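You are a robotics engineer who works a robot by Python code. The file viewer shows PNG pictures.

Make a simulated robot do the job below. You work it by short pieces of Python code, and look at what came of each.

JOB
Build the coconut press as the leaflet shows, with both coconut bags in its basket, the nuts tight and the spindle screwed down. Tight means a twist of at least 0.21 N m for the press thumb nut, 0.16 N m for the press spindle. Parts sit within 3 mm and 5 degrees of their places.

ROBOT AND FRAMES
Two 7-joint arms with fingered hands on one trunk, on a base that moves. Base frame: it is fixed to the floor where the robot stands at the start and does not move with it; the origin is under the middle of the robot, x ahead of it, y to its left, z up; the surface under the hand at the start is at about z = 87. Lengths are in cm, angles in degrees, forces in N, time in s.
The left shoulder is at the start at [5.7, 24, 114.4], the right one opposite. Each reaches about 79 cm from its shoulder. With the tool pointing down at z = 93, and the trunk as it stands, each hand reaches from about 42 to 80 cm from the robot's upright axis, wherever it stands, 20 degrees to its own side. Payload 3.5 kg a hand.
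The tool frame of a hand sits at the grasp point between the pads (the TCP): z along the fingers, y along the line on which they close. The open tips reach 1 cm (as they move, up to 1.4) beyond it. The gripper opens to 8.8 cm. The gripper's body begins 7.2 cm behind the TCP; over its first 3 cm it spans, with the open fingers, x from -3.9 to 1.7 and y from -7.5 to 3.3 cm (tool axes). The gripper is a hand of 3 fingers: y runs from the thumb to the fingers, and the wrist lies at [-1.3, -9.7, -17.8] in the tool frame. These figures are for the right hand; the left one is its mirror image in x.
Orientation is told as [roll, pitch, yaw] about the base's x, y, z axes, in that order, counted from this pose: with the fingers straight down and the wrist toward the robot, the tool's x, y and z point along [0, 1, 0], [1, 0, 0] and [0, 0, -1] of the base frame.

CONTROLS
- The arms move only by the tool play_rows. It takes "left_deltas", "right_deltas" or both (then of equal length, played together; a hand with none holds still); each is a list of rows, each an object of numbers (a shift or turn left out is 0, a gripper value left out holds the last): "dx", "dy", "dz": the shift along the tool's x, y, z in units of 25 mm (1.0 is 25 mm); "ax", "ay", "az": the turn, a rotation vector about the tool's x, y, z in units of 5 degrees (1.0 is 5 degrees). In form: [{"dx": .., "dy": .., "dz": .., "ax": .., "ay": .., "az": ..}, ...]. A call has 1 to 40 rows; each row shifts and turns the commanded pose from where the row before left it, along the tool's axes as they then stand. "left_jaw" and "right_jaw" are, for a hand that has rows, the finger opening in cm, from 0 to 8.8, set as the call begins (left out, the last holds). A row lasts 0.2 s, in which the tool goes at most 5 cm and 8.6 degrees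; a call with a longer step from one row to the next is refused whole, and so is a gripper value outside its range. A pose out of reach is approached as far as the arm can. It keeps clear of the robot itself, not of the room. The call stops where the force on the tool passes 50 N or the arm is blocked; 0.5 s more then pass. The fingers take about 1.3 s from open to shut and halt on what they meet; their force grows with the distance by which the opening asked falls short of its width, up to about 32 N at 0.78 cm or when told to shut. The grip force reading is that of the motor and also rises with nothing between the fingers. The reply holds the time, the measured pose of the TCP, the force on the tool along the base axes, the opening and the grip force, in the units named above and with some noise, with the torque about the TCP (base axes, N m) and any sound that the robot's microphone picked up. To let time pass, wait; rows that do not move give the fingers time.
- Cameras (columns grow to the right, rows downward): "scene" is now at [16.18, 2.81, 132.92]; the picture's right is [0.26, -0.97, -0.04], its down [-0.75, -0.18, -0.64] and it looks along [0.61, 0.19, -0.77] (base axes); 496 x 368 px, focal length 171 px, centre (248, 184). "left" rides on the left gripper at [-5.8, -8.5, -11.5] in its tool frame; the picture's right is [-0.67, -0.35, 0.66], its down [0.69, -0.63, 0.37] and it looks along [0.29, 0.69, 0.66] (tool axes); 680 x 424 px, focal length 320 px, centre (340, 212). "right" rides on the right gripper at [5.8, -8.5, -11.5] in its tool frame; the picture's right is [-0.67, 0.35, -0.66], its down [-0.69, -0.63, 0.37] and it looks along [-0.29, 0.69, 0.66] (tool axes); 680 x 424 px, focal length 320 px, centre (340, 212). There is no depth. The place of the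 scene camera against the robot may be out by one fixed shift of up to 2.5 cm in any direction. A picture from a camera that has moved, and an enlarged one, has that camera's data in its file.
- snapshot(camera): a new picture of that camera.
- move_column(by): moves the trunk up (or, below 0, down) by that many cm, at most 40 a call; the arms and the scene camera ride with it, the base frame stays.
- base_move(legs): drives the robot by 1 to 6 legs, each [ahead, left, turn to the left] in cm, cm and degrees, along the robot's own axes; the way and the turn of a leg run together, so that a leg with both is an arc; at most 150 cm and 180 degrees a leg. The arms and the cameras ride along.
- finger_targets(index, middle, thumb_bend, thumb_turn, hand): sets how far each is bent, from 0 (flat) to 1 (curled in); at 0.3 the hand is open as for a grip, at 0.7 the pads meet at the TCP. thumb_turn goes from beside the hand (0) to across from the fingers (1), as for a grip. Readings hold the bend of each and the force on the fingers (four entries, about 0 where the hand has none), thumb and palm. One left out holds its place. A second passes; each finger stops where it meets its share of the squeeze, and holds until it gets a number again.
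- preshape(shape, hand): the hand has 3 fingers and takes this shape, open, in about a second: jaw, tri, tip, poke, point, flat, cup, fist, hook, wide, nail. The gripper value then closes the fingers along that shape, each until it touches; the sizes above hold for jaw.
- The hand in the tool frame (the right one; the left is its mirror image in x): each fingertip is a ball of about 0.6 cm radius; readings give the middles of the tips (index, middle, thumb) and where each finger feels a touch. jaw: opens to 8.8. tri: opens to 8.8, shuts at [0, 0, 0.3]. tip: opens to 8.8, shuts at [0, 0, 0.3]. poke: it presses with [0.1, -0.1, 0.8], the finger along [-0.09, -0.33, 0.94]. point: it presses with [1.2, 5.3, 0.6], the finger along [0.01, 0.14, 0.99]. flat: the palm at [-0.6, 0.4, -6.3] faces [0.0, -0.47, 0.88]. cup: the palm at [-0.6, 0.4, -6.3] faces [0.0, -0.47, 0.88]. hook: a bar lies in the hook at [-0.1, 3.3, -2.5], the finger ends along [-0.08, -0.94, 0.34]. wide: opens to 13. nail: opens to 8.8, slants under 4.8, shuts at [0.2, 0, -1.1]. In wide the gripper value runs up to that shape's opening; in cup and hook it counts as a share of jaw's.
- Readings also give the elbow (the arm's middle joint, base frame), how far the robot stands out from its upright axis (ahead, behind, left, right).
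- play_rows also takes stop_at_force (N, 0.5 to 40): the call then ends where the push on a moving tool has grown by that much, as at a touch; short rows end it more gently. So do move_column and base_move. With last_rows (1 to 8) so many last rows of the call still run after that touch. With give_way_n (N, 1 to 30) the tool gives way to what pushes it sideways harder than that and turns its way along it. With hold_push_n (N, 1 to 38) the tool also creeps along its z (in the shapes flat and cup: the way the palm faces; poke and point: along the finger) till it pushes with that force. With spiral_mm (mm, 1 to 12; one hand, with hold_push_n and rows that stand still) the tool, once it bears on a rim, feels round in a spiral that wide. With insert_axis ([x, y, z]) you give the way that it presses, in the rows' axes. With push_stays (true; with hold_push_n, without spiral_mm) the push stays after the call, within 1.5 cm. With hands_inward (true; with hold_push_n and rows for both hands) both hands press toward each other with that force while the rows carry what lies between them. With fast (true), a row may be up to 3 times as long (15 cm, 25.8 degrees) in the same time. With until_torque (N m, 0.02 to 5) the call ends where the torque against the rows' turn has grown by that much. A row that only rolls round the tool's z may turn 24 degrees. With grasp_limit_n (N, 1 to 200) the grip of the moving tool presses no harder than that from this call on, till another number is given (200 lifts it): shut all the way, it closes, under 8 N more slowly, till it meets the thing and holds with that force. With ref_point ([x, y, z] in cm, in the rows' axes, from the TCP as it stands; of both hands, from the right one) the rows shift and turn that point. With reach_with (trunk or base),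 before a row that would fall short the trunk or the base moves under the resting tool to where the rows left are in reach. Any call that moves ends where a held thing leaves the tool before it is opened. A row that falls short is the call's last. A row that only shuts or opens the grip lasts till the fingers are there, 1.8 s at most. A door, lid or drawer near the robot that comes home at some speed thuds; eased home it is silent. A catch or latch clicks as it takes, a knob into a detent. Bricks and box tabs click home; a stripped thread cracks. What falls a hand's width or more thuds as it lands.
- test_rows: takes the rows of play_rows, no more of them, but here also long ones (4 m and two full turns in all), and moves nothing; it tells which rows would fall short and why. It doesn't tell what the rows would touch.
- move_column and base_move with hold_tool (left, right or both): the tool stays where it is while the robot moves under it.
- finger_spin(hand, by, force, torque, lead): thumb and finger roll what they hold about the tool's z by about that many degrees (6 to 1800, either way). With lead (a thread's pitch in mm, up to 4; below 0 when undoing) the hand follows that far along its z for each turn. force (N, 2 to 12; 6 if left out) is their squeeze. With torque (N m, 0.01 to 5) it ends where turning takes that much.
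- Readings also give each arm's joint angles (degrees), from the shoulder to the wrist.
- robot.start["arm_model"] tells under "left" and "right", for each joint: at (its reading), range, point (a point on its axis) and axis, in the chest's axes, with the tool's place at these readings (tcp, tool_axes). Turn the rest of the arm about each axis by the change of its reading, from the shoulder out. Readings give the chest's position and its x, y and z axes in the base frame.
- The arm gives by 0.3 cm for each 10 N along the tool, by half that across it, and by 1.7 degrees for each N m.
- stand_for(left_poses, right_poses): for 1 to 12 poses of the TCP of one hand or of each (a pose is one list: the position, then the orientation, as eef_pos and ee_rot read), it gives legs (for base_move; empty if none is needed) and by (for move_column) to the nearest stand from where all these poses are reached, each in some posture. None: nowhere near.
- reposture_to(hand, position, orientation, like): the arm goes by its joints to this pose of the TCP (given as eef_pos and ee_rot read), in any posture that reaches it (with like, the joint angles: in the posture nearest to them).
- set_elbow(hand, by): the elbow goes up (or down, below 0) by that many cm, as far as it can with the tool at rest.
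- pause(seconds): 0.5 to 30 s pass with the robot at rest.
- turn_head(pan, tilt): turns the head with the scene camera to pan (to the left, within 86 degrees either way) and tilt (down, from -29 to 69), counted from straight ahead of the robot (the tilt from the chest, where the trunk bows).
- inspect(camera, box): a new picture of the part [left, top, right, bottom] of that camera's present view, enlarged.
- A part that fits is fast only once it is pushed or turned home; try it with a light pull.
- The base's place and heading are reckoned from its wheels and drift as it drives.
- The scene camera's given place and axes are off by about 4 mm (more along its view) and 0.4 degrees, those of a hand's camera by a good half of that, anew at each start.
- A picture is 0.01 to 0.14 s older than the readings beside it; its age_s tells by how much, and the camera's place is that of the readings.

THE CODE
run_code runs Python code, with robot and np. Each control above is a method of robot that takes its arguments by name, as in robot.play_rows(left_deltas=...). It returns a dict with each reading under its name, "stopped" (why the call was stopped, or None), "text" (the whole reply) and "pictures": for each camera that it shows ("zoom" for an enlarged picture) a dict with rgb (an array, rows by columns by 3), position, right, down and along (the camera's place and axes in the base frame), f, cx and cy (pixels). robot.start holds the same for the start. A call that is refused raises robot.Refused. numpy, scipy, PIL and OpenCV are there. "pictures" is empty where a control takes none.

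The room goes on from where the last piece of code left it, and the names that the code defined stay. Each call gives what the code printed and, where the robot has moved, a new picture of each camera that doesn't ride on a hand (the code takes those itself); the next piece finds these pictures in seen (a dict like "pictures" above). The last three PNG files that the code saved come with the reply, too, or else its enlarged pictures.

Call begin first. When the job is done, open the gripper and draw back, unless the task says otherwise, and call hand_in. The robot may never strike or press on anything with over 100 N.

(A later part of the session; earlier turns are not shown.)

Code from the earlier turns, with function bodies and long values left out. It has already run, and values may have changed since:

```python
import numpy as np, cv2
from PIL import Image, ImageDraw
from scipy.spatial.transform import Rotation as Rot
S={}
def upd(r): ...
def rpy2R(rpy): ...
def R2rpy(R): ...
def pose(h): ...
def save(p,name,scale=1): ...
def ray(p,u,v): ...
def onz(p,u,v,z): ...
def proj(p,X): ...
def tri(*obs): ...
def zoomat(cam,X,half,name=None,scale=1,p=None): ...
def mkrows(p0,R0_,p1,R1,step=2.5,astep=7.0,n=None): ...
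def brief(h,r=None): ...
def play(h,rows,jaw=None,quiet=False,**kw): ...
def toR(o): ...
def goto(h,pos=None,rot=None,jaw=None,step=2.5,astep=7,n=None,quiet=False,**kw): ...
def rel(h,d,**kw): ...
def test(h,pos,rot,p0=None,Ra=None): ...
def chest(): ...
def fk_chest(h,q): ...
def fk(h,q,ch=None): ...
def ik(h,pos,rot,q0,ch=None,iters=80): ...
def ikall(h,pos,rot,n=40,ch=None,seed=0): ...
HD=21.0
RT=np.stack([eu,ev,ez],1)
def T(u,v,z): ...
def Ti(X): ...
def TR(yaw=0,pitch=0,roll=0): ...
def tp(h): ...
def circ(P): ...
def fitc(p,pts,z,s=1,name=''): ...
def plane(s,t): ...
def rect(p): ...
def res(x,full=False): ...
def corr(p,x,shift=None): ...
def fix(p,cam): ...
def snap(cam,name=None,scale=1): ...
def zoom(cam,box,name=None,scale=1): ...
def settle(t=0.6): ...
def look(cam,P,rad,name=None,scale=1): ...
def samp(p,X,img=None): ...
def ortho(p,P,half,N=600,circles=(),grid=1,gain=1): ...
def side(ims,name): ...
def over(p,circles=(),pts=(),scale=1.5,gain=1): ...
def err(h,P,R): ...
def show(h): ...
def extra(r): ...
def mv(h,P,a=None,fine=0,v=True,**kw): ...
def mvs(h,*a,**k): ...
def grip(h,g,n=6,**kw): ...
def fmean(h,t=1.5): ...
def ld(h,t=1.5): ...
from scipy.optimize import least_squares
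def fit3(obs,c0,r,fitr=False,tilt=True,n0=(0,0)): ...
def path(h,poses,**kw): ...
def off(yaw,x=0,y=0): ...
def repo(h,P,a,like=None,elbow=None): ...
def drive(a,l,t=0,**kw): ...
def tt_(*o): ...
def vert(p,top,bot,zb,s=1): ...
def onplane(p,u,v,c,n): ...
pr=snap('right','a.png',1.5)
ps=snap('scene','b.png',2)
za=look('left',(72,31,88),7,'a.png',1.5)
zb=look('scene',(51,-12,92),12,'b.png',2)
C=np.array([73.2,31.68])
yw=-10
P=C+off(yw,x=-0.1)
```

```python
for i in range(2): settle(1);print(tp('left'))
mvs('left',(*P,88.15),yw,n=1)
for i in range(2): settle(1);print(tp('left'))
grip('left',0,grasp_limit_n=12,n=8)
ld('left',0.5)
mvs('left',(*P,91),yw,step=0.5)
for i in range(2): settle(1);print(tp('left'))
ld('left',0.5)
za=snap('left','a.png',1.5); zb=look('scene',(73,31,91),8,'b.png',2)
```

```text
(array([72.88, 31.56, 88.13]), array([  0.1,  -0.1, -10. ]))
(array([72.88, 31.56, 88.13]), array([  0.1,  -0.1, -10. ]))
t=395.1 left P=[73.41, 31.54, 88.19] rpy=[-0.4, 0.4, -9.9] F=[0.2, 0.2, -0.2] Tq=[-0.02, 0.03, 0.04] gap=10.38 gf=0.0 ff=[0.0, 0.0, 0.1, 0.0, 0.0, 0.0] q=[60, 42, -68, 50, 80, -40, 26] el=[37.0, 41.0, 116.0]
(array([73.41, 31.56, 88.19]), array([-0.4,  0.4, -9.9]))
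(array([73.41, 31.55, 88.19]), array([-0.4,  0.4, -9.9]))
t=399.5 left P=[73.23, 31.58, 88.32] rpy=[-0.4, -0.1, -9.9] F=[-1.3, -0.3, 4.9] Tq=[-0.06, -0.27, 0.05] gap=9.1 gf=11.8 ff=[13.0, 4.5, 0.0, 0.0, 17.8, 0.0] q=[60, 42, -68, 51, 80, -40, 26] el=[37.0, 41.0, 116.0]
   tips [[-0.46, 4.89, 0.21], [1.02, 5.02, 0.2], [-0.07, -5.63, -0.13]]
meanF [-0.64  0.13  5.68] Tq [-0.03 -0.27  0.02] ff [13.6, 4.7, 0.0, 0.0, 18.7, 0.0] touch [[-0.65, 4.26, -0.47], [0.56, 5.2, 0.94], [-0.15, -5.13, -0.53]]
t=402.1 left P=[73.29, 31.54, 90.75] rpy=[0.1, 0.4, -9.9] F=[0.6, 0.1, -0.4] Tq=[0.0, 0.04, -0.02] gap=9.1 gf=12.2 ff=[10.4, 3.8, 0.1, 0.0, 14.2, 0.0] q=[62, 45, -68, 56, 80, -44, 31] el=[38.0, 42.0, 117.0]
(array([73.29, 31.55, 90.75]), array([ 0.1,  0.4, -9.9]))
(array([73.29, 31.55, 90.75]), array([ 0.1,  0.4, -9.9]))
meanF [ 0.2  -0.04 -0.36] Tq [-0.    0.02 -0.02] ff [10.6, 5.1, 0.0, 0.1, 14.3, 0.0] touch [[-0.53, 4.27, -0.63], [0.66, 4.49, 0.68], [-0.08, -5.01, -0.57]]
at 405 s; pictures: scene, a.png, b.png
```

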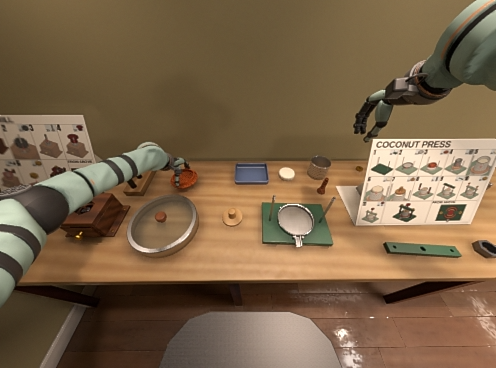

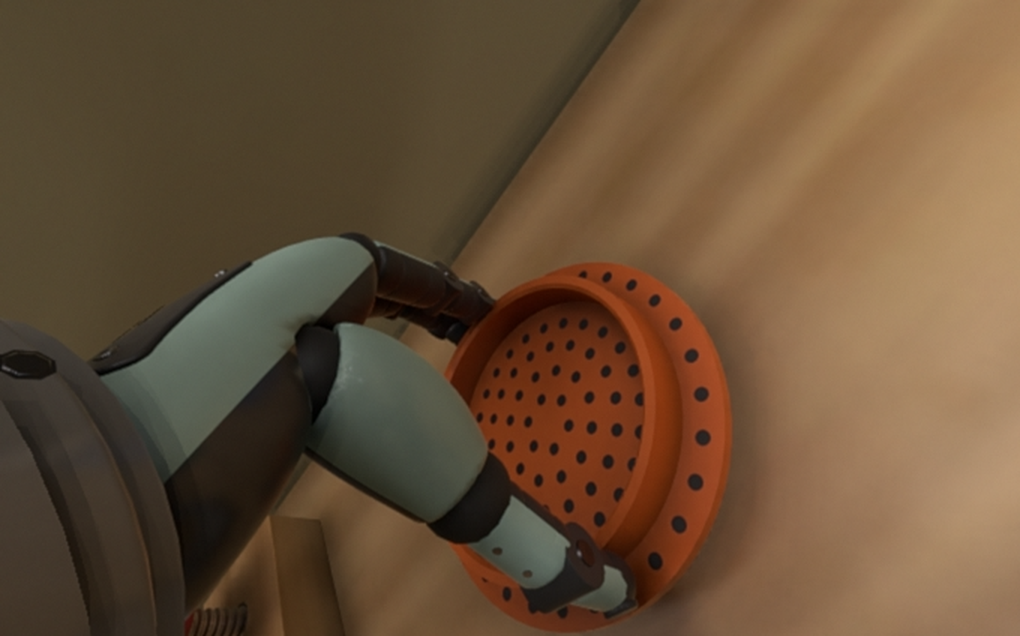

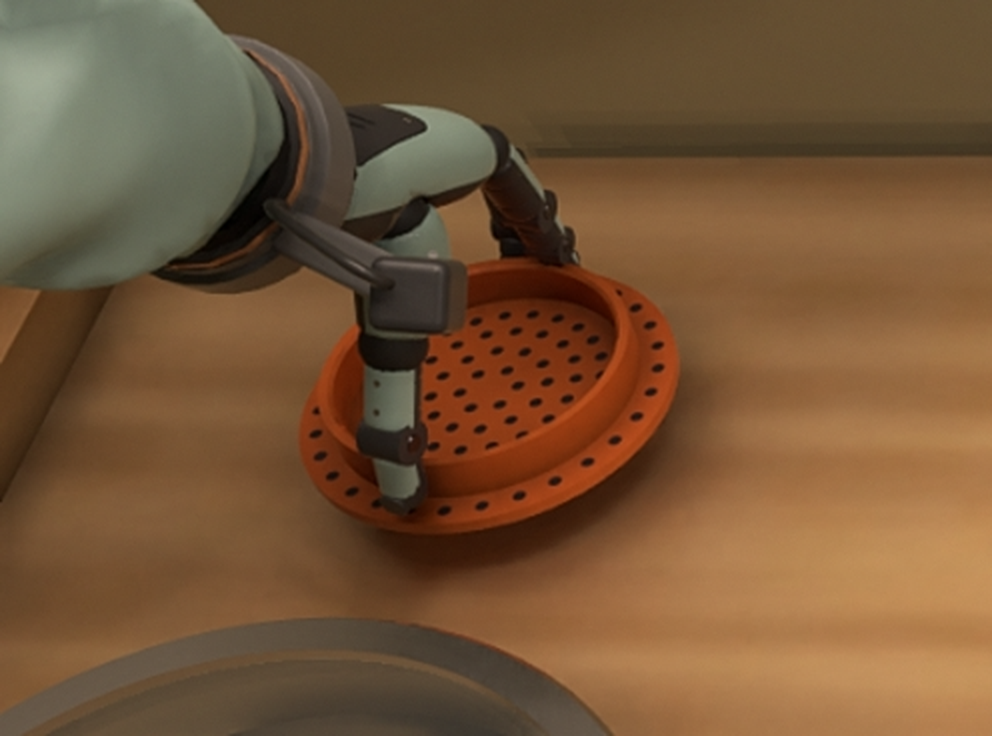

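```python
za=look('left',(73,31.5,90.5),6.5,'a.png',1.5)
c,n,rr=fit3([(zb,2,[(320,372),(380,295),(500,259),(600,276),(633,325),(575,415),(450,461),(345,432)])],(73,31,91.3),4.675)
c,n,rr=fit3([(zb,2,[(301,430),(679,350),(650,282),(600,466),(430,529),(340,500),(310,390)])],(73,31,90),5.75)
```

```text
c [72.98 31.59 91.05] n [0.05  0.003 0.999] tilt 2.9 dia 9.35 maxres 0.089
c [72.   30.99 90.86] n [-0.037  0.092  0.995] tilt 5.7 dia 11.5 maxres 0.084
at 405 s; pictures: a.png
```

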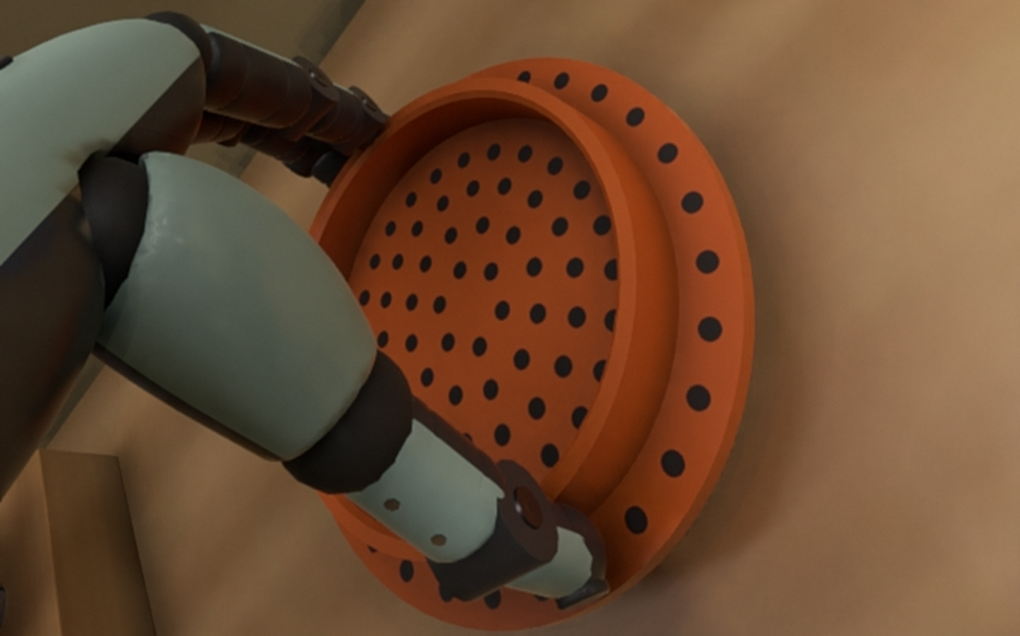

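```python
c1,n1,rr=fit3([(zb,2,[(320,372),(380,295),(500,259),(600,276),(633,325),(575,415),(450,461),(345,432)]),(za,1.5,[(310,232),(390,118),(490,77),(580,115),(635,290),(610,400),(560,490)])],(73,31,91.3),4.675,fitr=True)
c2,n2,rr=fit3([(zb,2,[(301,430),(679,350),(650,282),(600,466),(430,529),(340,500),(310,390)]),(za,1.5,[(555,57),(680,125),(754,320),(700,505),(500,631),(380,582),(323,497)])],(73,31,90),5.75,fitr=True)
```

```text
c [72.82 31.51 91.19] n [0.058 0.017 0.998] tilt 3.4 dia 9.38 maxres 0.141
c [72.77 31.47 89.94] n [-0.026  0.082  0.996] tilt 4.9 dia 11.61 maxres 0.207
at 405 s; pictures: none, as the robot has not moved
```

```python
src10=r'''
def basis(n):
    n=np.array(n,float);n/=np.linalg.norm(n);a=np.array([1.,0,0]);a-=n*(a@n);a/=np.linalg.norm(a);return a,np.cross(n,a),n
def TT(P): return np.array(P)@RT.T
def edges(p,c,n,r,w,angs=None,mode=0):
    a,b,n=basis(n); th=np.radians(np.arange(0,360,4) if angs is None else angs)
    rs=r+np.linspace(-w,w,41)
    D=np.cos(th)[:,None]*a+np.sin(th)[:,None]*b
    X=c+D[:,None,:]*rs[None,:,None]
    img=cv2.GaussianBlur(p['rgb'].astype(np.float32),(0,0),0.8)
    v=samp(p,TT(X),img); g=np.diff(v,axis=1)
    if mode==0: g=np.linalg.norm(g,axis=2)
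    else: g=np.maximum(0,mode*g.sum(2))
    g=cv2.GaussianBlur(g,(5,1),1)
    k=g.argmax(1);H,W=p['rgb'].shape[:2];out=[]
    for i,kk in enumerate(k):
        if 0<kk<39:
            den=g[i,kk-1]-2*g[i,kk]+g[i,kk+1]; dk=0.5*(g[i,kk-1]-g[i,kk+1])/den if den<0 else 0
            rr=r-w+(kk+0.5+dk)*2*w/40; uv=proj(p,TT(c+D[i]*rr))
            if 3<uv[0]<W-3 and 3<uv[1]<H-3: out.append((uv[0],uv[1],g[i,kk]))
    return np.array(out)
def autofit(pics,c,r,n=(0,0,1),ws=(0.3,0.15,0.08),fitr=True,tilt=False,fitz=True,angs=None,mode=0,name=None,v=True):
    c=np.array(c,float);n=np.array(n,float);z0=c[2]
    if angs is None: angs=[None]*len(pics)
    for w in ws:
        E=[edges(p,c,n/np.linalg.norm(n),r,w,a,mode) for p,a in zip(pics,angs)]
        rays=[]
        for p,e in zip(pics,E):
            d=np.array(p['along'])+np.outer((e[:,0]-p['cx'])/p['f'],p['right'])+np.outer((e[:,1]-p['cy'])/p['f'],p['down'])
            rays.append((Ti(p['position']),Ti(d)))
        def un(x):
            nn=np.array([x[3],x[4],1.]) if tilt else n
            return np.array([x[0],x[1],x[2] if fitz else z0]),nn/np.linalg.norm(nn),(x[5] if fitr else r)
        def res(x):
            cc,nn,rr=un(x);o=[]
            for O,D in rays:
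                X=O+D*(((cc-O)@nn)/(D@nn))[:,None];o.append(np.linalg.norm(X-cc,axis=1)-rr)
            return np.r_[np.concatenate(o),1e-3*(x-x0)]
        x0=np.r_[c,n[:2]/n[2],r]
        s=least_squares(res,x0,loss='cauchy',f_scale=w/6);c,n,r=un(s.x)
    inl=np.abs(s.fun[:-6])<0.04
    if v: print('fit c',c.round(2),'n',n.round(3),'dia',round(2*r,2),'inl',inl.sum(),'/',len(inl))
    if name: side([ovc(p,[(c,n,r)]) for p in pics],name)
    return c,n,r
def ovc(p,cs,pts=(),W=760,gain=1):
    scale=W/p['rgb'].shape[1]
    im=Image.fromarray(np.clip(p['rgb']*float(gain),0,255).astype(np.uint8));im=im.resize((int(im.width*scale),int(im.height*scale)),Image.LANCZOS);d=ImageDraw.Draw(im)
    for c,n,r in cs:
        a,b,n=basis(n)
        for t in np.radians(np.arange(0,360,10)):
            x,y=proj(p,TT(np.array(c)+r*(a*np.cos(t)+b*np.sin(t))))*scale;d.ellipse([x-1,y-1,x+1,y+1],fill=(0,255,255))
    for P in pts:
        x,y=proj(p,TT(P))*scale;d.line([x-6,y,x+6,y],fill=(255,0,255));d.line([x,y-6,x,y+6],fill=(255,0,255))
    return im
UP=(0,0,1)
# commanded pose tracking
CMD={}
def cmdpose(h):
    p,R=pose(h)
    if h in CMD:
        pc,Rc=CMD[h]
        if np.linalg.norm(pc-p)<1.2 and np.degrees(Rot.from_matrix(Rc.T@R).magnitude())<2.5: return pc,Rc
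    return p,R
def goto(h,pos=None,rot=None,jaw=None,step=2.5,astep=7,n=None,quiet=False,**kw):
    p0,Ra=cmdpose(h)
    p1=p0 if pos is None else np.array(pos,float)
    Rb=Ra if rot is None else toR(rot)
    rows=mkrows(p0,Ra,p1,Rb,step,astep,n)
    CMD.pop(h,None)
    for i in range(0,len(rows),40):
        r=play(h,rows[i:i+40],jaw,quiet=quiet,**kw)
        if r['stopped']: return r
    if 'out of reach' not in r['text'] and 'hold_push_n' not in kw and 'give_way_n' not in kw: CMD[h]=(p1,Rb)
    return r
def mv(h,P,a=None,fine=0,v=True,**kw):
    R=cmdpose(h)[1] if a is None else (np.array(a) if np.shape(a)==(3,3) else TR(*np.atleast_1d(a)))
    r=goto(h,T(*P),R,quiet=True,**kw); ex=extra(r)
    settle(0.5)
    if v or r['stopped']: show(h)
    return not (r['stopped'] or any('out of reach' in e for e in ex))
def dmv(h,d,**kw):
    return mv(h,Ti(cmdpose(h)[0])+np.array(d,float),None,**kw)
def drive(a,l,t=0,**kw):
    r=upd(robot.base_move(legs=[[a,l,t]],**kw));CMD.clear();extra(r);settle(0.6);x=S['robot x, y, heading'];print('robot u,v,hd',Ti([x[0],x[1],0])[:2].round(2),round(x[2]-HD,2),'stop',r['stopped'])
def column(by,**kw):
    r=upd(robot.move_column(by=by,**kw));CMD.clear();extra(r);settle(0.6);print('chest',Ti(S['chest position']).round(1),S['trunk travel left (down, up)'])
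def repo(h,P,a,like=None,elbow=None):
    R=TR(*np.atleast_1d(a))
    if like is None:
        o=[x for x in ikall(h,T(*P),R,n=30) if x[1][5]<0 and x[1][4]>-20 and x[1][1]>10]
        like=o[0][1] if elbow is None else min([x for x in o if x[0]>12],key=lambda x:abs(x[2][2]-elbow))[1]
    r=upd(robot.reposture_to(hand=h,position=T(*P).tolist(),orientation=R2rpy(R).tolist(),like=list(map(float,like))));CMD[h]=(T(*P),R);extra(r);settle(0.5);show(h)
def ld(h,t=1.5):
    settle(t); print('meanF',Ti(S[h+'_mean force']).round(2),'Tq',Ti(S[h+'_ft_torque']).round(2),'ff',S[h+'_finger forces'],'touch',S.get(h+'_touch'))
def totool(h,P):
    p,R=pose(h); return R.T@(TT(P)-p)
def fromtool(h,x):
    p,R=pose(h); return Ti(p+R@np.array(x))
'''
open('/workdir/lib.py','a').write(src10); exec(src10)
c2,n2,r2=autofit([za,zb],(72.8,31.5,89.8),5.78,n=(0.02,0.04,1),tilt=True,name='a.png',ws=(0.5,0.3,0.15))
c1,n1,r1=autofit([za,zb],(72.8,31.5,91.2),4.68,n=n2,tilt=True,name='b.png')
```

```text
fit c [72.78 31.52 89.54] n [-0.002  0.046  0.999] dia 11.67 inl 102 / 162
fit c [72.77 31.58 91.16] n [0.046 0.062 0.997] dia 9.42 inl 110 / 162
at 405 s; pictures: a.png, b.png
```

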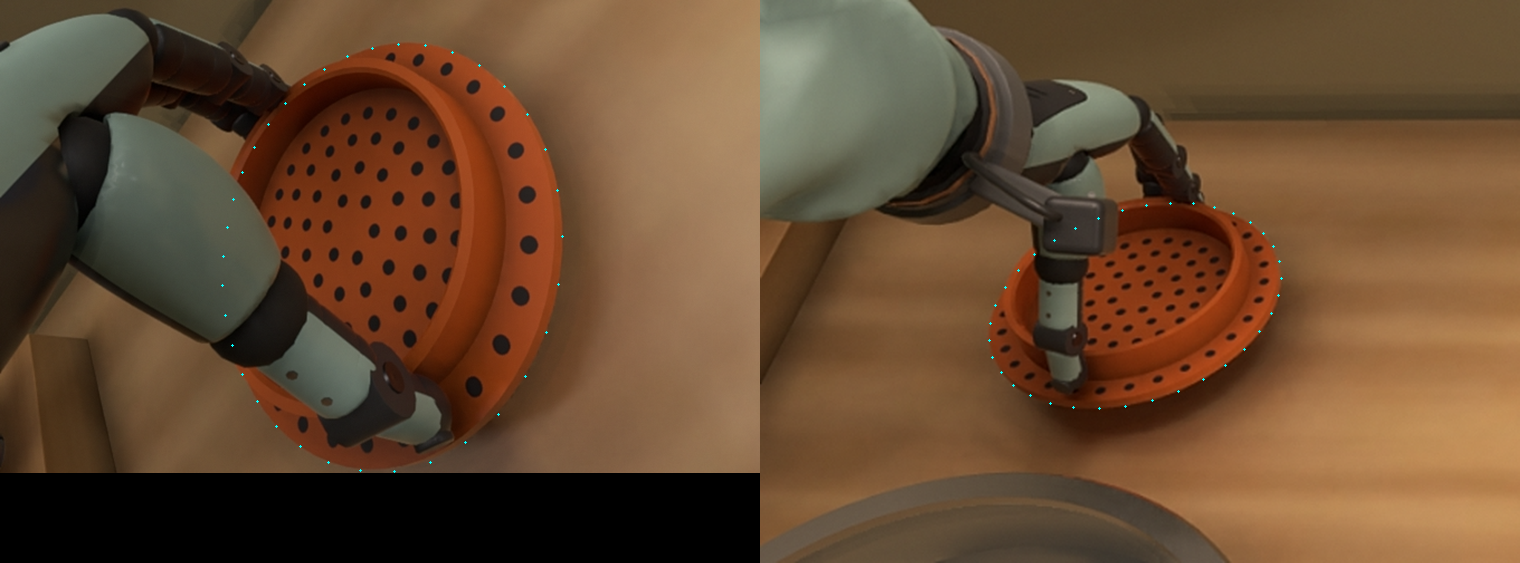

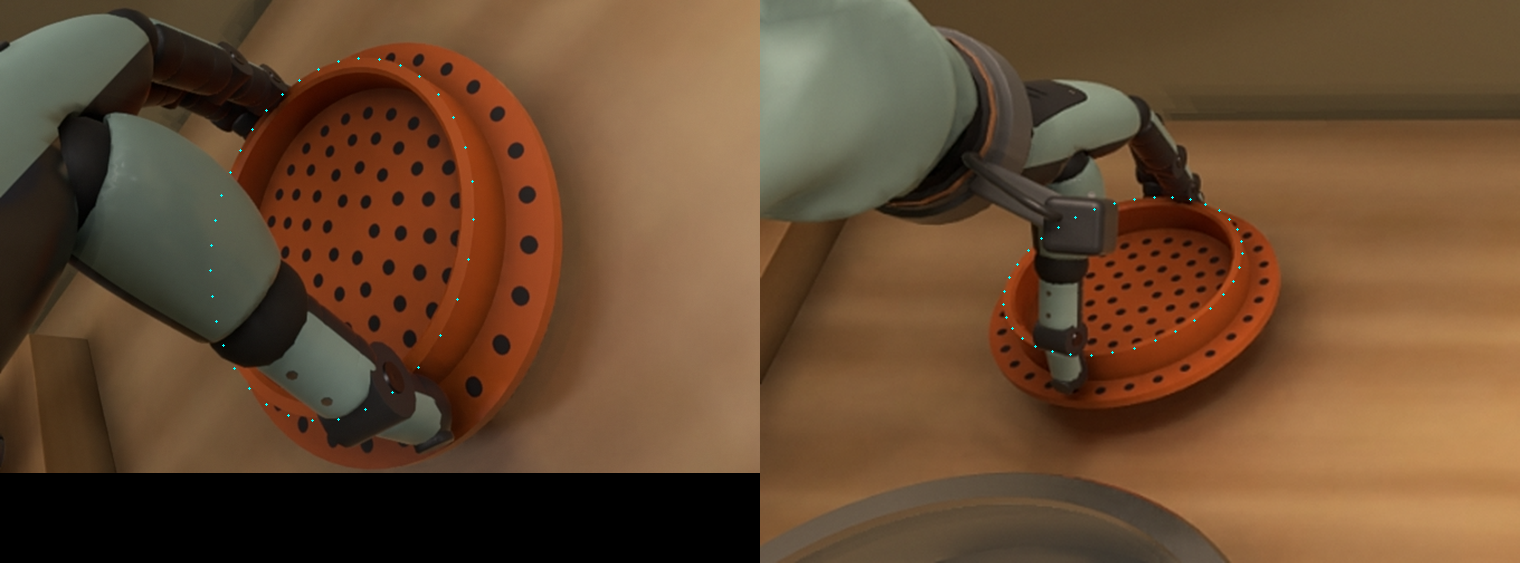

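```python
o_s=totool('left',c2);print(o_s)
mvs('right',(47,-38,114),(40,0,0))
mvs('left',(*P,108),yw)
PC=np.array([52.03,-12.71])
R=TR(-10,-1,2.5)
Pt=np.r_[PC,92.2]-Ti(R@o_s)
mvs('left',(Pt[0],Pt[1],108),R)
mvs('left',Pt,R,step=1.5)
za=look('left',(*PC,91.5),7);zb=look('scene',(*PC,91.5),7.5);zc=look('right',(*PC,91.5),7.5)
c2,n2,r2=autofit([za,zb,zc],fromtool('left',o_s),5.8,tilt=True,name='a.png')
ct,nt,rt=autofit([za,zb,zc],(*PC,90.6),6.15,name='b.png',ws=(0.15,0.1))
```

```text
[-0.12341685 -0.48262172  1.21387592]
t=407.3 right P=[46.89, -38.21, 113.95] rpy=[-0.1, -0.1, 40.0] F=[0.1, 0.3, -0.1] Tq=[-0.01, 0.01, -0.04] gap=2.21 gf=0.0 ff=[0.0, 0.0, 0.0, 0.0, 0.0, 0.0] q=[27, 119, -37, 111, 153, -49, -33] el=[12.0, -47.0, 140.0]
t=409.8 left P=[73.22, 31.64, 107.98] rpy=[-0.1, -0.1, -9.9] F=[-0.6, 0.2, -0.6] Tq=[-0.01, 0.01, -0.04] gap=8.96 gf=12.1 ff=[13.9, 2.6, 0.1, 0.1, 17.5, 0.0] q=[74, 57, -65, 70, 92, -64, 40] el=[37.0, 45.0, 126.0]
t=414.8 left P=[52.34, -12.8, 108.1] rpy=[2.5, -0.8, -10.0] F=[-0.2, 0.2, -0.2] Tq=[0.01, 0.01, -0.01] gap=9.09 gf=12.0 ff=[12.6, 2.6, 0.0, 0.0, 16.2, 0.0] q=[99, 8, -79, 84, 86, -100, 120] el=[42.0, 18.0, 129.0]
t=418.4 left P=[52.4, -12.63, 93.34] rpy=[2.5, -0.7, -10.0] F=[0.8, 0.6, 0.7] Tq=[-0.02, -0.0, 0.01] gap=9.15 gf=11.8 ff=[11.8, 2.7, 0.2, 0.1, 15.5, 0.1] q=[84, 0, -90, 74, 67, -88, 119] el=[41.0, 17.0, 120.0]
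fit c [ 51.75 -12.63  92.31] n [-0.033 -0.009  0.999] dia 11.41 inl 131 / 222
fit c [ 52.09 -12.66  90.5 ] n [0. 0. 1.] dia 12.27 inl 115 / 229
at 418 s; pictures: scene
```

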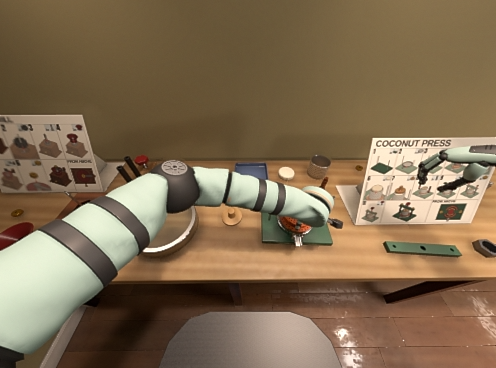

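```python
src11=r'''
def side(ims,name):
    ims=[Image.fromarray(i['rgb']) if isinstance(i,dict) else i for i in ims]
    rows=[ims[i:i+2] for i in range(0,len(ims),2)] if sum(i.width for i in ims)>1600 else [ims]
    W=max(sum(i.width for i in r) for r in rows);H=sum(max(i.height for i in r) for r in rows);o=Image.new('RGB',(W,H));y=0
    for r in rows:
        x=0
        for i in r:o.paste(i,(x,y));x+=i.width
        y+=max(i.height for i in r)
    o.save(name)
'''
open('/workdir/lib.py','a').write(src11); exec(src11)
side([ovc(p,[(c2,n2,r2),(ct,nt,rt)]) for p in (za,zb,zc)],'a.png')
```

```text
at 418 s; pictures: a.png
```

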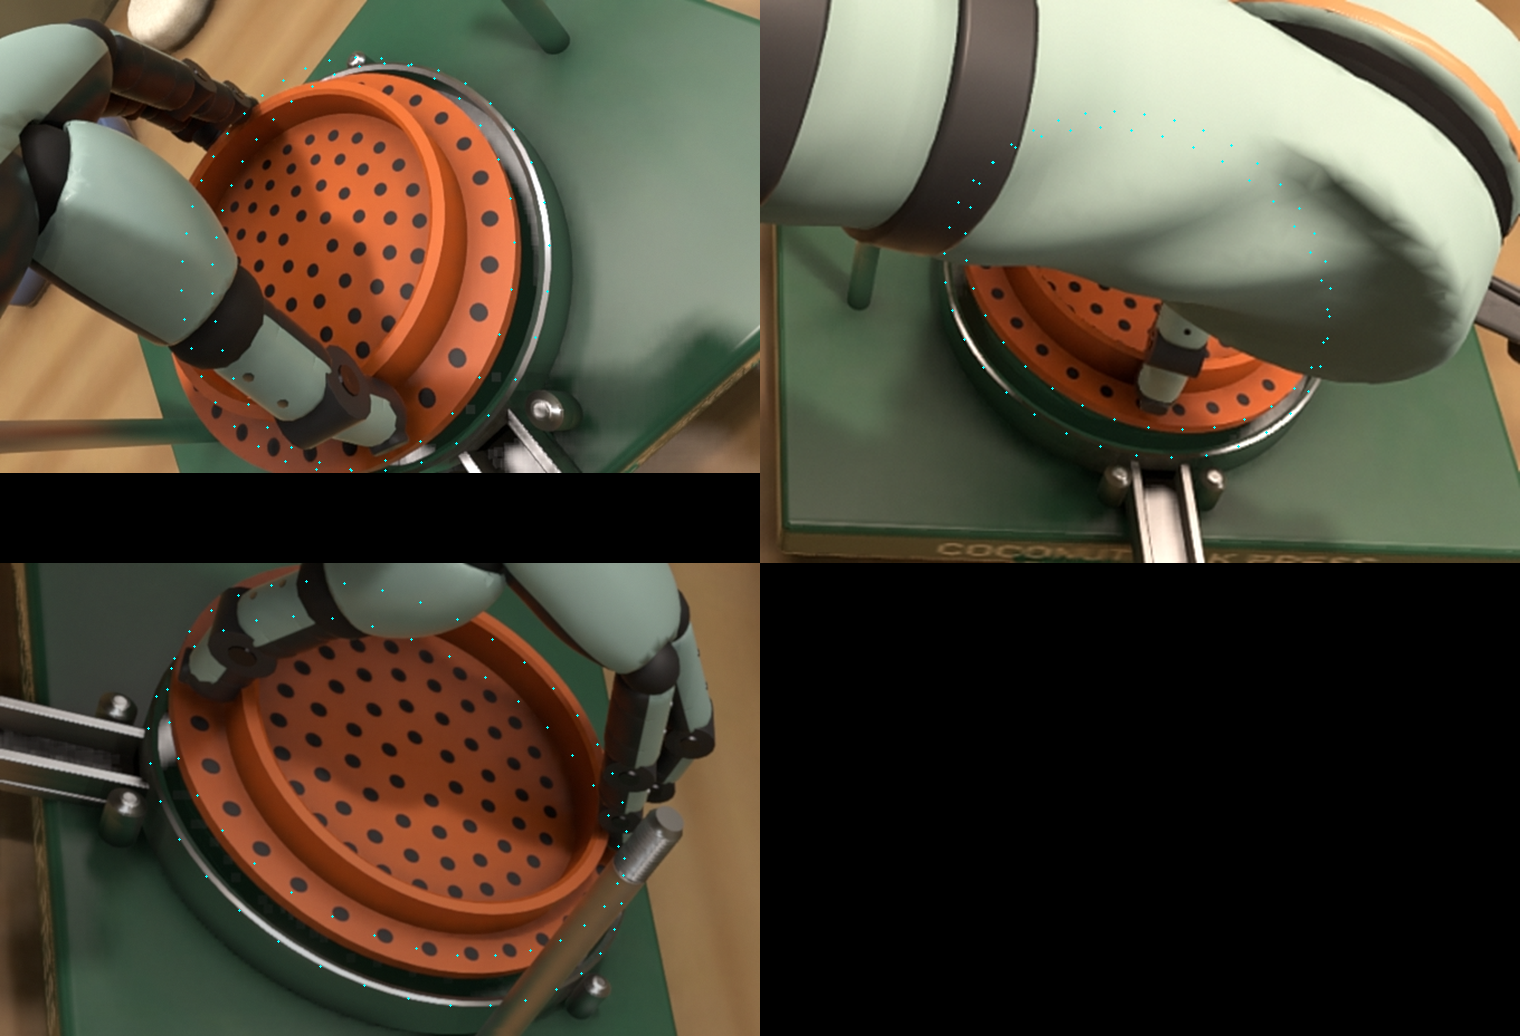

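```python
dmv('left',(0.28,-0.03,-0.9),step=0.5)
za=look('left',(*PC,91),7);zc=look('right',(*PC,91),7.5)
c2,n2,r2=autofit([za,zc],fromtool('left',o_s),5.75,tilt=True)
dmv('left',(0,0,-1.5),step=0.15,stop_at_force=3)
ld('left',0.6)
za=look('left',(*PC,90.5),7);zc=look('right',(*PC,90.5),7.5);side([za,zc],'a.png')
```

```text
t=419.7 left P=[52.83, -12.63, 92.55] rpy=[2.5, -0.8, -10.0] F=[1.2, -0.1, 0.0] Tq=[-0.01, 0.05, 0.02] gap=9.15 gf=11.5 ff=[11.7, 2.9, 0.0, 0.1, 15.4, 0.0] q=[83, 0, -90, 73, 66, -86, 118] el=[40.0, 17.0, 120.0]
fit c [ 52.28 -12.55  91.18] n [-0.011 -0.006  1.   ] dia 11.64 inl 77 / 135
   !! stopped in row 6 (left hand): the force on the tool changed by as much as was asked; the commanded pose now lies on the row's line, as far along as the tool got
t=421.9 left P=[52.86, -12.62, 91.99] rpy=[2.5, -0.8, -10.0] F=[-0.4, -0.4, 0.1] Tq=[-0.02, 0.03, 0.04] gap=9.15 gf=12.0 ff=[11.4, 3.0, 0.0, 0.0, 15.5, 0.0] q=[83, -1, -91, 72, 65, -86, 117] el=[40.0, 17.0, 119.0]
meanF [-0.25 -0.56 -0.39] Tq [0.02 0.   0.01] ff [11.3, 3.0, 0.0, 0.0, 15.5, 0.1] touch [[-0.49, 4.28, -0.01], [0.78, 4.18, 0.37], [-0.11, -5.09, -0.46]]
at 422 s; pictures: scene, a.png
```

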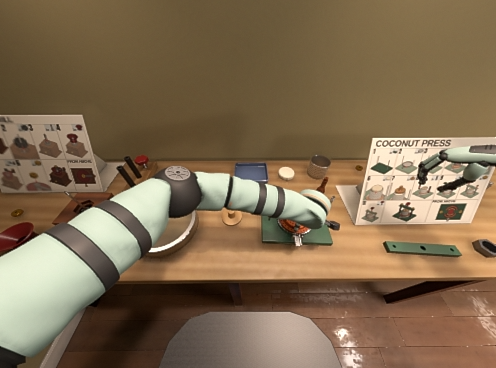

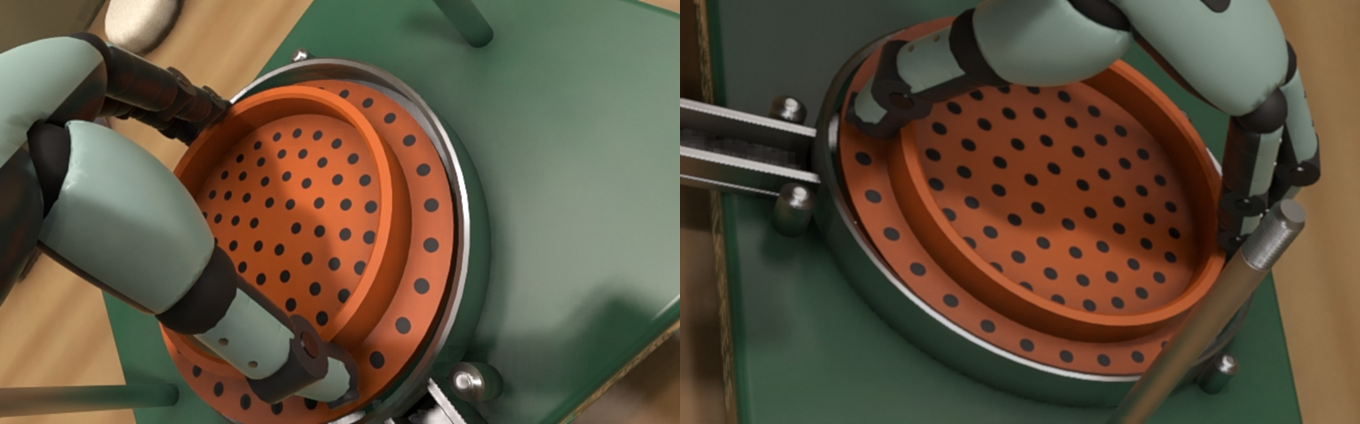

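```python
dmv('left',(-0.17,-0.08,0.1),n=1)
dmv('left',(0,0,-1.2),step=0.15,stop_at_force=3)
ld('left',0.6)
za=look('left',(*PC,90.5),7);zc=look('right',(*PC,90.5),7.5);side([za,zc],'a.png')
```

```text
t=423.6 left P=[52.67, -12.63, 92.09] rpy=[2.6, -0.7, -10.0] F=[-0.2, -0.7, -0.8] Tq=[-0.01, 0.0, 0.01] gap=9.15 gf=11.8 ff=[11.5, 3.1, 0.1, 0.1, 15.3, 0.1] q=[83, -1, -91, 72, 65, -86, 118] el=[40.0, 17.0, 119.0]
   !! stopped in row 7 (left hand): the force on the tool changed by as much as was asked; the commanded pose now lies on the row's line, as far along as the tool got
t=426.0 left P=[52.53, -12.7, 91.53] rpy=[2.5, -1.0, -10.0] F=[-0.3, -0.6, 0.9] Tq=[-0.03, -0.1, 0.03] gap=9.15 gf=11.7 ff=[12.5, 3.0, 0.1, 0.1, 15.4, 0.0] q=[82, -1, -91, 72, 64, -85, 118] el=[40.0, 17.0, 119.0]
meanF [-0.03  0.2   1.56] Tq [-0.05 -0.07  0.04] ff [12.6, 2.9, 0.0, 0.1, 15.4, 0.0] touch [[-0.49, 4.27, -0.04], [0.98, 4.19, 0.53], [-0.05, -5.12, -0.62]]
at 427 s; pictures: scene, a.png
```

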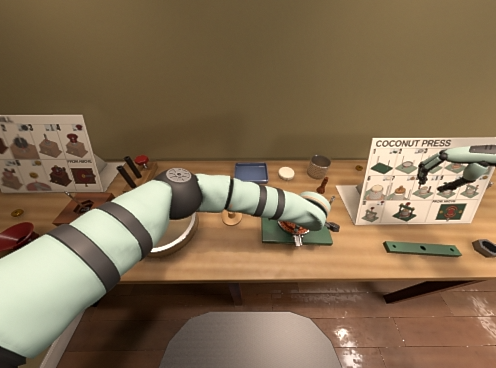

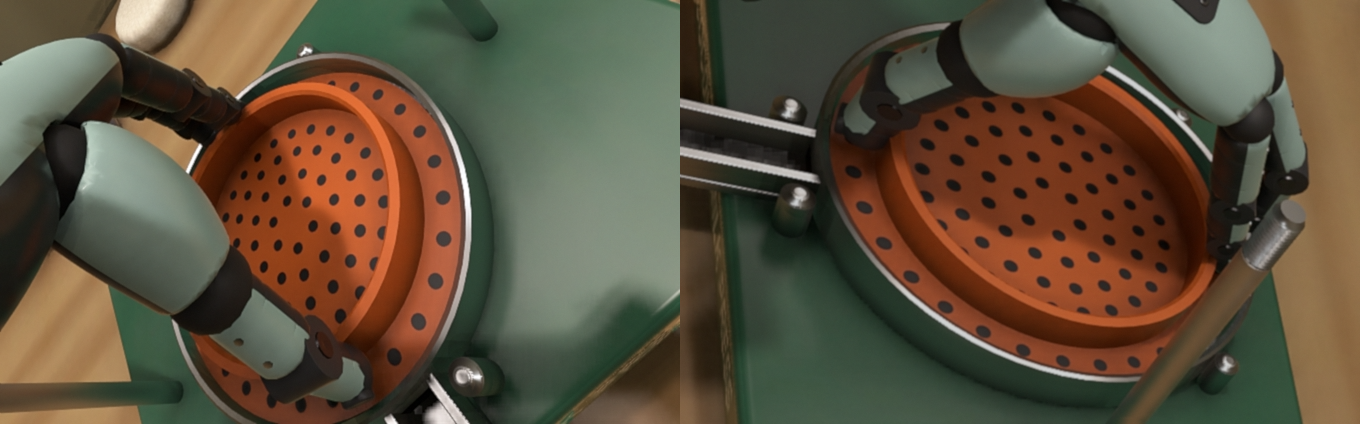

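```python
dmv('left',(0,0,0.12),n=1)
grip('left',9.9,n=4)
dmv('left',(0,0,3),step=0.5)
mvs('left',(54,-8,108),(-10,0,0))
za=look('left',(*PC,90.5),7);zc=look('right',(*PC,90.5),7.5)
cs,ns,rs=autofit([za,zc],(*PC,91.0),4.68,tilt=True)
ct,nt,rt=autofit([za,zc],(*PC,90.55),6.15,ws=(0.15,0.1))
side([ovc(p,[(cs,ns,rs),(ct,nt,rt)]) for p in (za,zc)],'a.png')
```

```text
t=427.6 left P=[52.45, -12.69, 91.63] rpy=[2.5, -0.9, -10.0] F=[0.3, -0.3, 0.7] Tq=[-0.03, -0.03, 0.02] gap=9.15 gf=12.0 ff=[11.9, 3.0, 0.0, 0.1, 15.2, 0.0] q=[82, -1, -91, 72, 65, -86, 118] el=[40.0, 17.0, 119.0]
t=429.4 left P=[52.44, -12.68, 91.62] rpy=[2.5, -0.9, -10.0] F=[0.5, -0.3, 0.0] Tq=[-0.02, -0.0, -0.01] gap=9.74 gf=0.1 ff=[0.0, 0.0, 0.1, 0.0, 0.2, 0.0] q=[82, -1, -91, 72, 65, -86, 118] el=[40.0, 17.0, 119.0]
   tips [[-0.5, 5.15, 0.03], [0.92, 5.54, 0.02], [-0.08, -5.56, -0.12]]
t=431.6 left P=[52.6, -12.55, 94.59] rpy=[2.4, -0.7, -10.0] F=[-0.1, 0.0, 0.2] Tq=[0.0, 0.0, 0.01] gap=9.73 gf=0.1 ff=[0.0, 0.1, 0.0, 0.0, 0.0, 0.0] q=[85, 1, -88, 75, 68, -89, 118] el=[41.0, 17.0, 120.0]
t=433.8 left P=[54.11, -7.88, 107.98] rpy=[-0.0, -0.1, -10.1] F=[0.0, 0.1, 0.4] Tq=[-0.02, -0.0, 0.01] gap=9.73 gf=0.1 ff=[0.1, 0.0, 0.0, 0.1, 0.1, 0.0] q=[95, 18, -78, 92, 85, -97, 117] el=[43.0, 24.0, 129.0]
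fit c [ 52.06 -12.66  91.07] n [ 0.07  -0.008  0.998] dia 9.27 inl 92 / 148
fit c [ 52.01 -12.73  90.61] n [0. 0. 1.] dia 12.23 inl 95 / 160
at 434 s; pictures: scene, a.png
```

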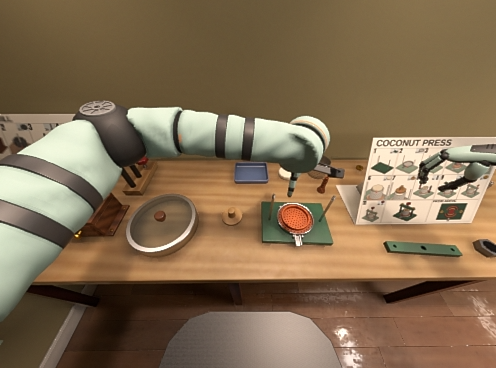

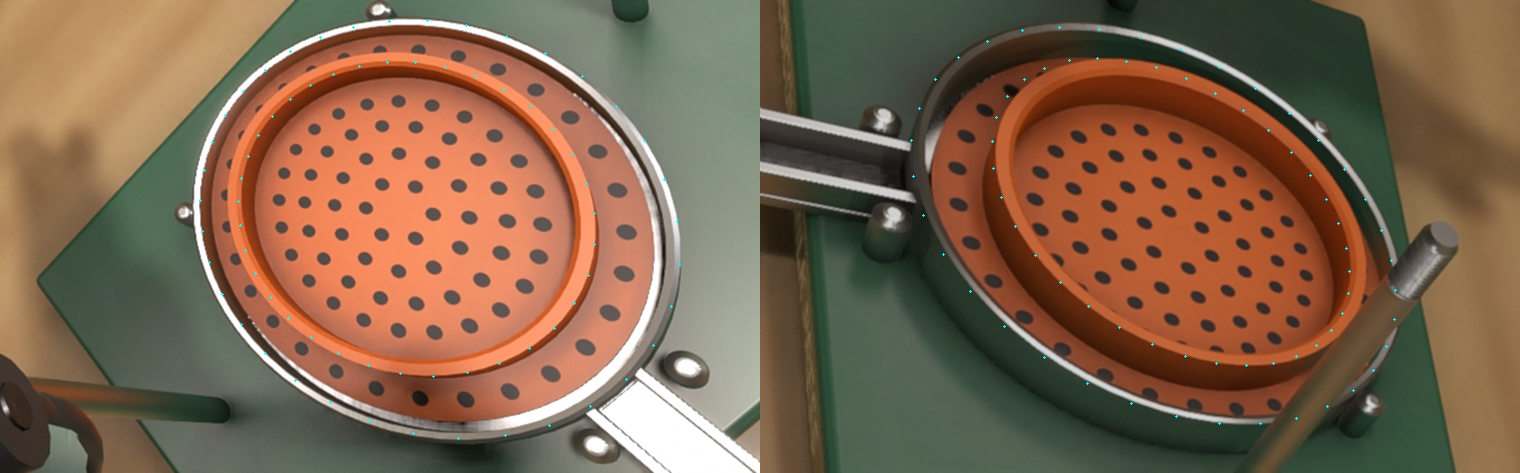

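```python
def dots(p,z):
    im=p['rgb'].astype(float); red=(im[...,0]-im[...,2])/(im[...,0]+im[...,2]+1)
    m=(cv2.GaussianBlur(red,(0,0),1)<0.22).astype(np.uint8)
    n,lab,st,cen=cv2.connectedComponentsWithStats(m)
    o=[(c[0]+.5,c[1]+.5) for s,c in zip(st,cen) if 40<s[4]<400 and s[4]>0.6*s[2]*s[3]]
    return o,np.array([Ti(onz(p,u,v,z)) for u,v in o])
a,A=dots(za,89.7);c,Cc=dots(zc,89.7);X=[]
for i in range(len(a)):
    j=np.linalg.norm(Cc-A[i],axis=1).argmin()
    if np.linalg.norm(Cc[j]-A[i])<0.35: X.append(Ti(tri((za,*a[i]),(zc,*c[j]))[0]))
X=np.array(X);print(len(X),X.mean(0).round(2));k=np.linalg.lstsq(np.c_[X[:,:2]-PC,np.ones(len(X))],X[:,2],rcond=None)[0];print('slopes,z',k.round(3))
upd(robot.preshape(shape='jaw',hand='left'))
mvs('left',(50,12,118),(-10,0,0))
zb=look('scene',(78,-20,90),16,'a.png',2)
```

```text
28 [ 49.92 -13.16  89.83]
slopes,z [-1.0000e-02 -8.0000e-03  8.9807e+01]
t=437.8 left P=[49.88, 11.91, 117.93] rpy=[-0.0, -0.1, -10.1] F=[0.4, 0.6, 0.2] Tq=[0.02, 0.02, 0.0] gap=8.76 gf=0.0 ff=[0.0, 0.0, 0.0, 0.0, 0.1, 0.0] q=[96, 60, -70, 128, 101, -99, 112] el=[37.0, 44.0, 136.0]
at 438 s; pictures: scene, a.png
```

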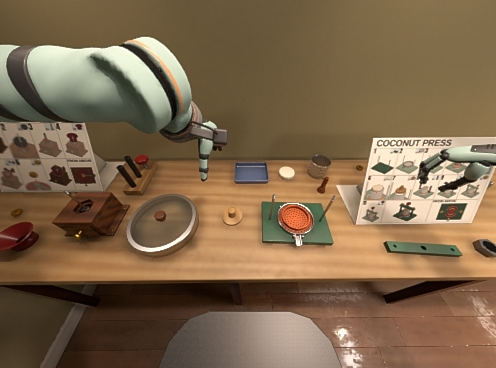

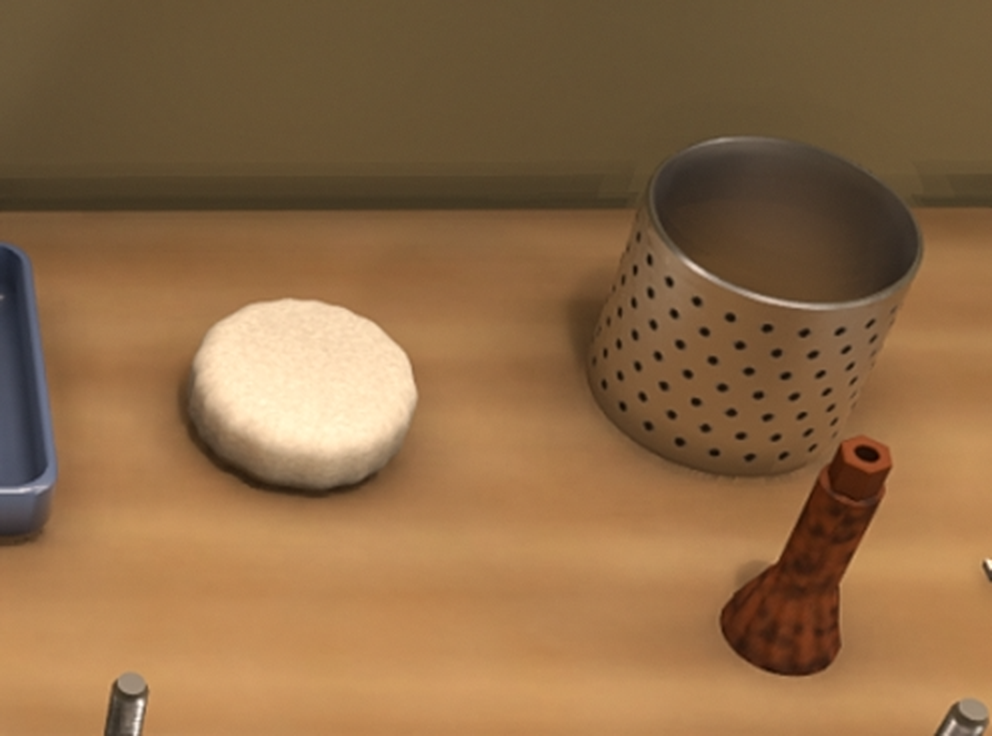

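```python
src12=r'''
def rob():
    x=S['robot x, y, heading'];return Ti([x[0],x[1],0])[:2],x[2]-HD
def RP(a,l,z):
    c,h=rob();return (*(c+off(h,x=l,y=a)),z)
def stand(u,v,hd,**kw):
    "drive: turn first, then a straight leg"
    c,h=rob();d=np.array([u,v])-c
    a=d@off(h,y=1);l=d@off(h,x=1)
    legs=[[float(a),float(l),0]] if np.linalg.norm(d)>0.5 else []
    if abs(hd-h)>1: legs.append([0,0,float(hd-h)])
    r=upd(robot.base_move(legs=legs,**kw));CMD.clear();extra(r);settle(0.6);print('robot',rob(),'stop',r['stopped'])
def chest_at(u,v,hd,zc):
    "approximate chest frame for a stand"
    bow=np.interp(zc,[114.77,125.9,133.1],[8.2,2.4,0.55]);fw=np.interp(zc,[114.77,125.9,133.1],[1.07,-1.6,-2.9])
    Rz=Rot.from_euler('z',hd+HD,degrees=True).as_matrix()
    return T(u,v,zc)+Rz@np.array([fw,0,0]),Rz@Rot.from_euler('y',bow,degrees=True).as_matrix()
'''
open('/workdir/lib.py','a').write(src12); exec(src12)
mvs('right',(46,-36,126),(20,0,0))
repo('right',RP(42,-30,128),-10)
upd(robot.preshape(shape='jaw',hand='right'))
mvs('left',RP(46,18,124),(0,0,0))
repo('left',RP(46,20,124),0)
for st in [(6,-25,-30,120),(6,-25,-40,120),(8,-22,-40,118)]:
    o=ikall('left',T(80,-28.5,94),TR(-35),ch=chest_at(*st),n=15);print(st,[(x[0],x[1],Ti(x[2]).round(0).tolist()) for x in o[:2]])
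```

```text
t=440.3 right P=[45.83, -36.03, 126.28] rpy=[0.1, 0.1, 20.1] F=[-0.5, -0.7, 0.1] Tq=[-0.01, -0.02, 0.0] gap=2.21 gf=0.1 ff=[0.1, 0.0, 0.0, 0.0, 0.0, 0.1] q=[39, 129, -29, 114, 148, -60, 7] el=[9.0, -45.0, 144.0]
t=442.7 right P=[50.92, -26.04, 127.99] rpy=[0.3, 0.0, -9.9] F=[0.3, -0.7, 0.2] Tq=[0.0, 0.03, 0.02] gap=2.21 gf=0.0 ff=[0.0, 0.0, 0.0, 0.1, 0.0, 0.0] q=[75, 87, -34, 120, 123, -119, 101] el=[25.0, -46.0, 134.0]
t=446.3 left P=[54.96, 21.91, 123.92] rpy=[-0.1, 0.0, -0.3] F=[-0.2, -0.2, -0.3] Tq=[0.01, 0.03, 0.04] gap=8.76 gf=0.0 ff=[0.0, 0.0, 0.1, 0.0, 0.0, 0.0] q=[97, 74, -66, 118, 110, -99, 99] el=[32.0, 49.0, 137.0]
t=448.7 left P=[54.54, 23.84, 123.98] rpy=[0.1, -0.1, -0.1] F=[-0.5, -0.2, 0.6] Tq=[-0.04, -0.02, 0.03] gap=8.76 gf=0.1 ff=[0.0, 0.0, 0.0, 0.0, 0.1, 0.1] q=[71, 61, -30, 118, 116, -132, 107] el=[35.0, 48.0, 127.0]
(6, -25, -30, 120) [(61.0, [76.0, 59.0, -80.0, 63.0, 94.0, -46.0, 33.0], [52.0, -3.0, 119.0]), (52.0, [51.0, 29.0, 2.0, 62.0, 54.0, -87.0, 20.0], [48.0, -9.0, 105.0])]
(6, -25, -40, 120) [(57.0, [76.0, 77.0, -90.0, 77.0, 92.0, -37.0, 41.0], [55.0, -3.0, 123.0]), (51.0, [41.0, 28.0, 23.0, 75.0, 50.0, -99.0, 19.0], [48.0, -13.0, 101.0])]
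(8, -22, -40, 118) [(61.0, [76.0, 78.0, -84.0, 83.0, 86.0, -46.0, 51.0], [57.0, 1.0, 121.0]), (54.0, [41.0, 31.0, 15.0, 82.0, 56.0, -103.0, 30.0], [50.0, -9.0, 99.0])]
at 449 s; pictures: scene
```

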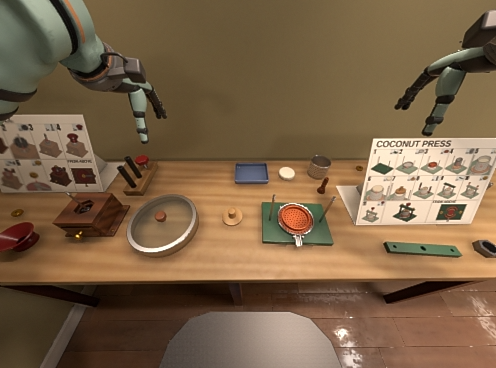

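```python
stand(7,-24,-35)
upd(robot.turn_head(pan=25,tilt=42))
show('left');show('right')
mvs('left',(74,-10,112),(-45,0,0))
pl=snap('left','a.png',1.5)
za=look('left',(80,-28.5,91),7,'b.png',1.5);zb=look('scene',(80,-28.5,91),7,'c.png',2)
```

```text
robot (array([  7.07775427, -24.31117839]), -33.9) stop None
t=456.4 left P=[56.37, -32.93, 123.95] rpy=[0.0, 0.0, -33.9] F=[0.2, -0.5, -0.2] Tq=[0.01, -0.0, 0.02] gap=8.76 gf=0.0 ff=[0.0, 0.0, 0.1, 0.0, 0.0, 0.0] q=[71, 61, -30, 118, 116, -132, 107] el=[54.0, -2.0, 127.0]
t=456.4 right P=[25.55, -72.23, 127.98] rpy=[-0.0, 0.1, -43.9] F=[0.2, -0.8, 0.4] Tq=[0.01, -0.03, -0.01] gap=8.09 gf=0.0 ff=[0.1, 0.0, 0.0, 0.0, 0.2, 0.0] q=[75, 87, -34, 121, 123, -118, 101] el=[-7.0, -75.0, 134.0]
t=460.5 left P=[74.24, -10.32, 112.0] rpy=[0.0, 0.2, -45.1] F=[0.7, -0.2, 0.4] Tq=[-0.04, -0.0, 0.02] gap=8.76 gf=0.0 ff=[0.0, 0.0, 0.0, 0.0, 0.0, 0.0] q=[28, 56, 19, 91, 98, -116, 27] el=[47.0, 7.0, 113.0]
at 461 s; pictures: scene, a.png, b.png, c.png
```

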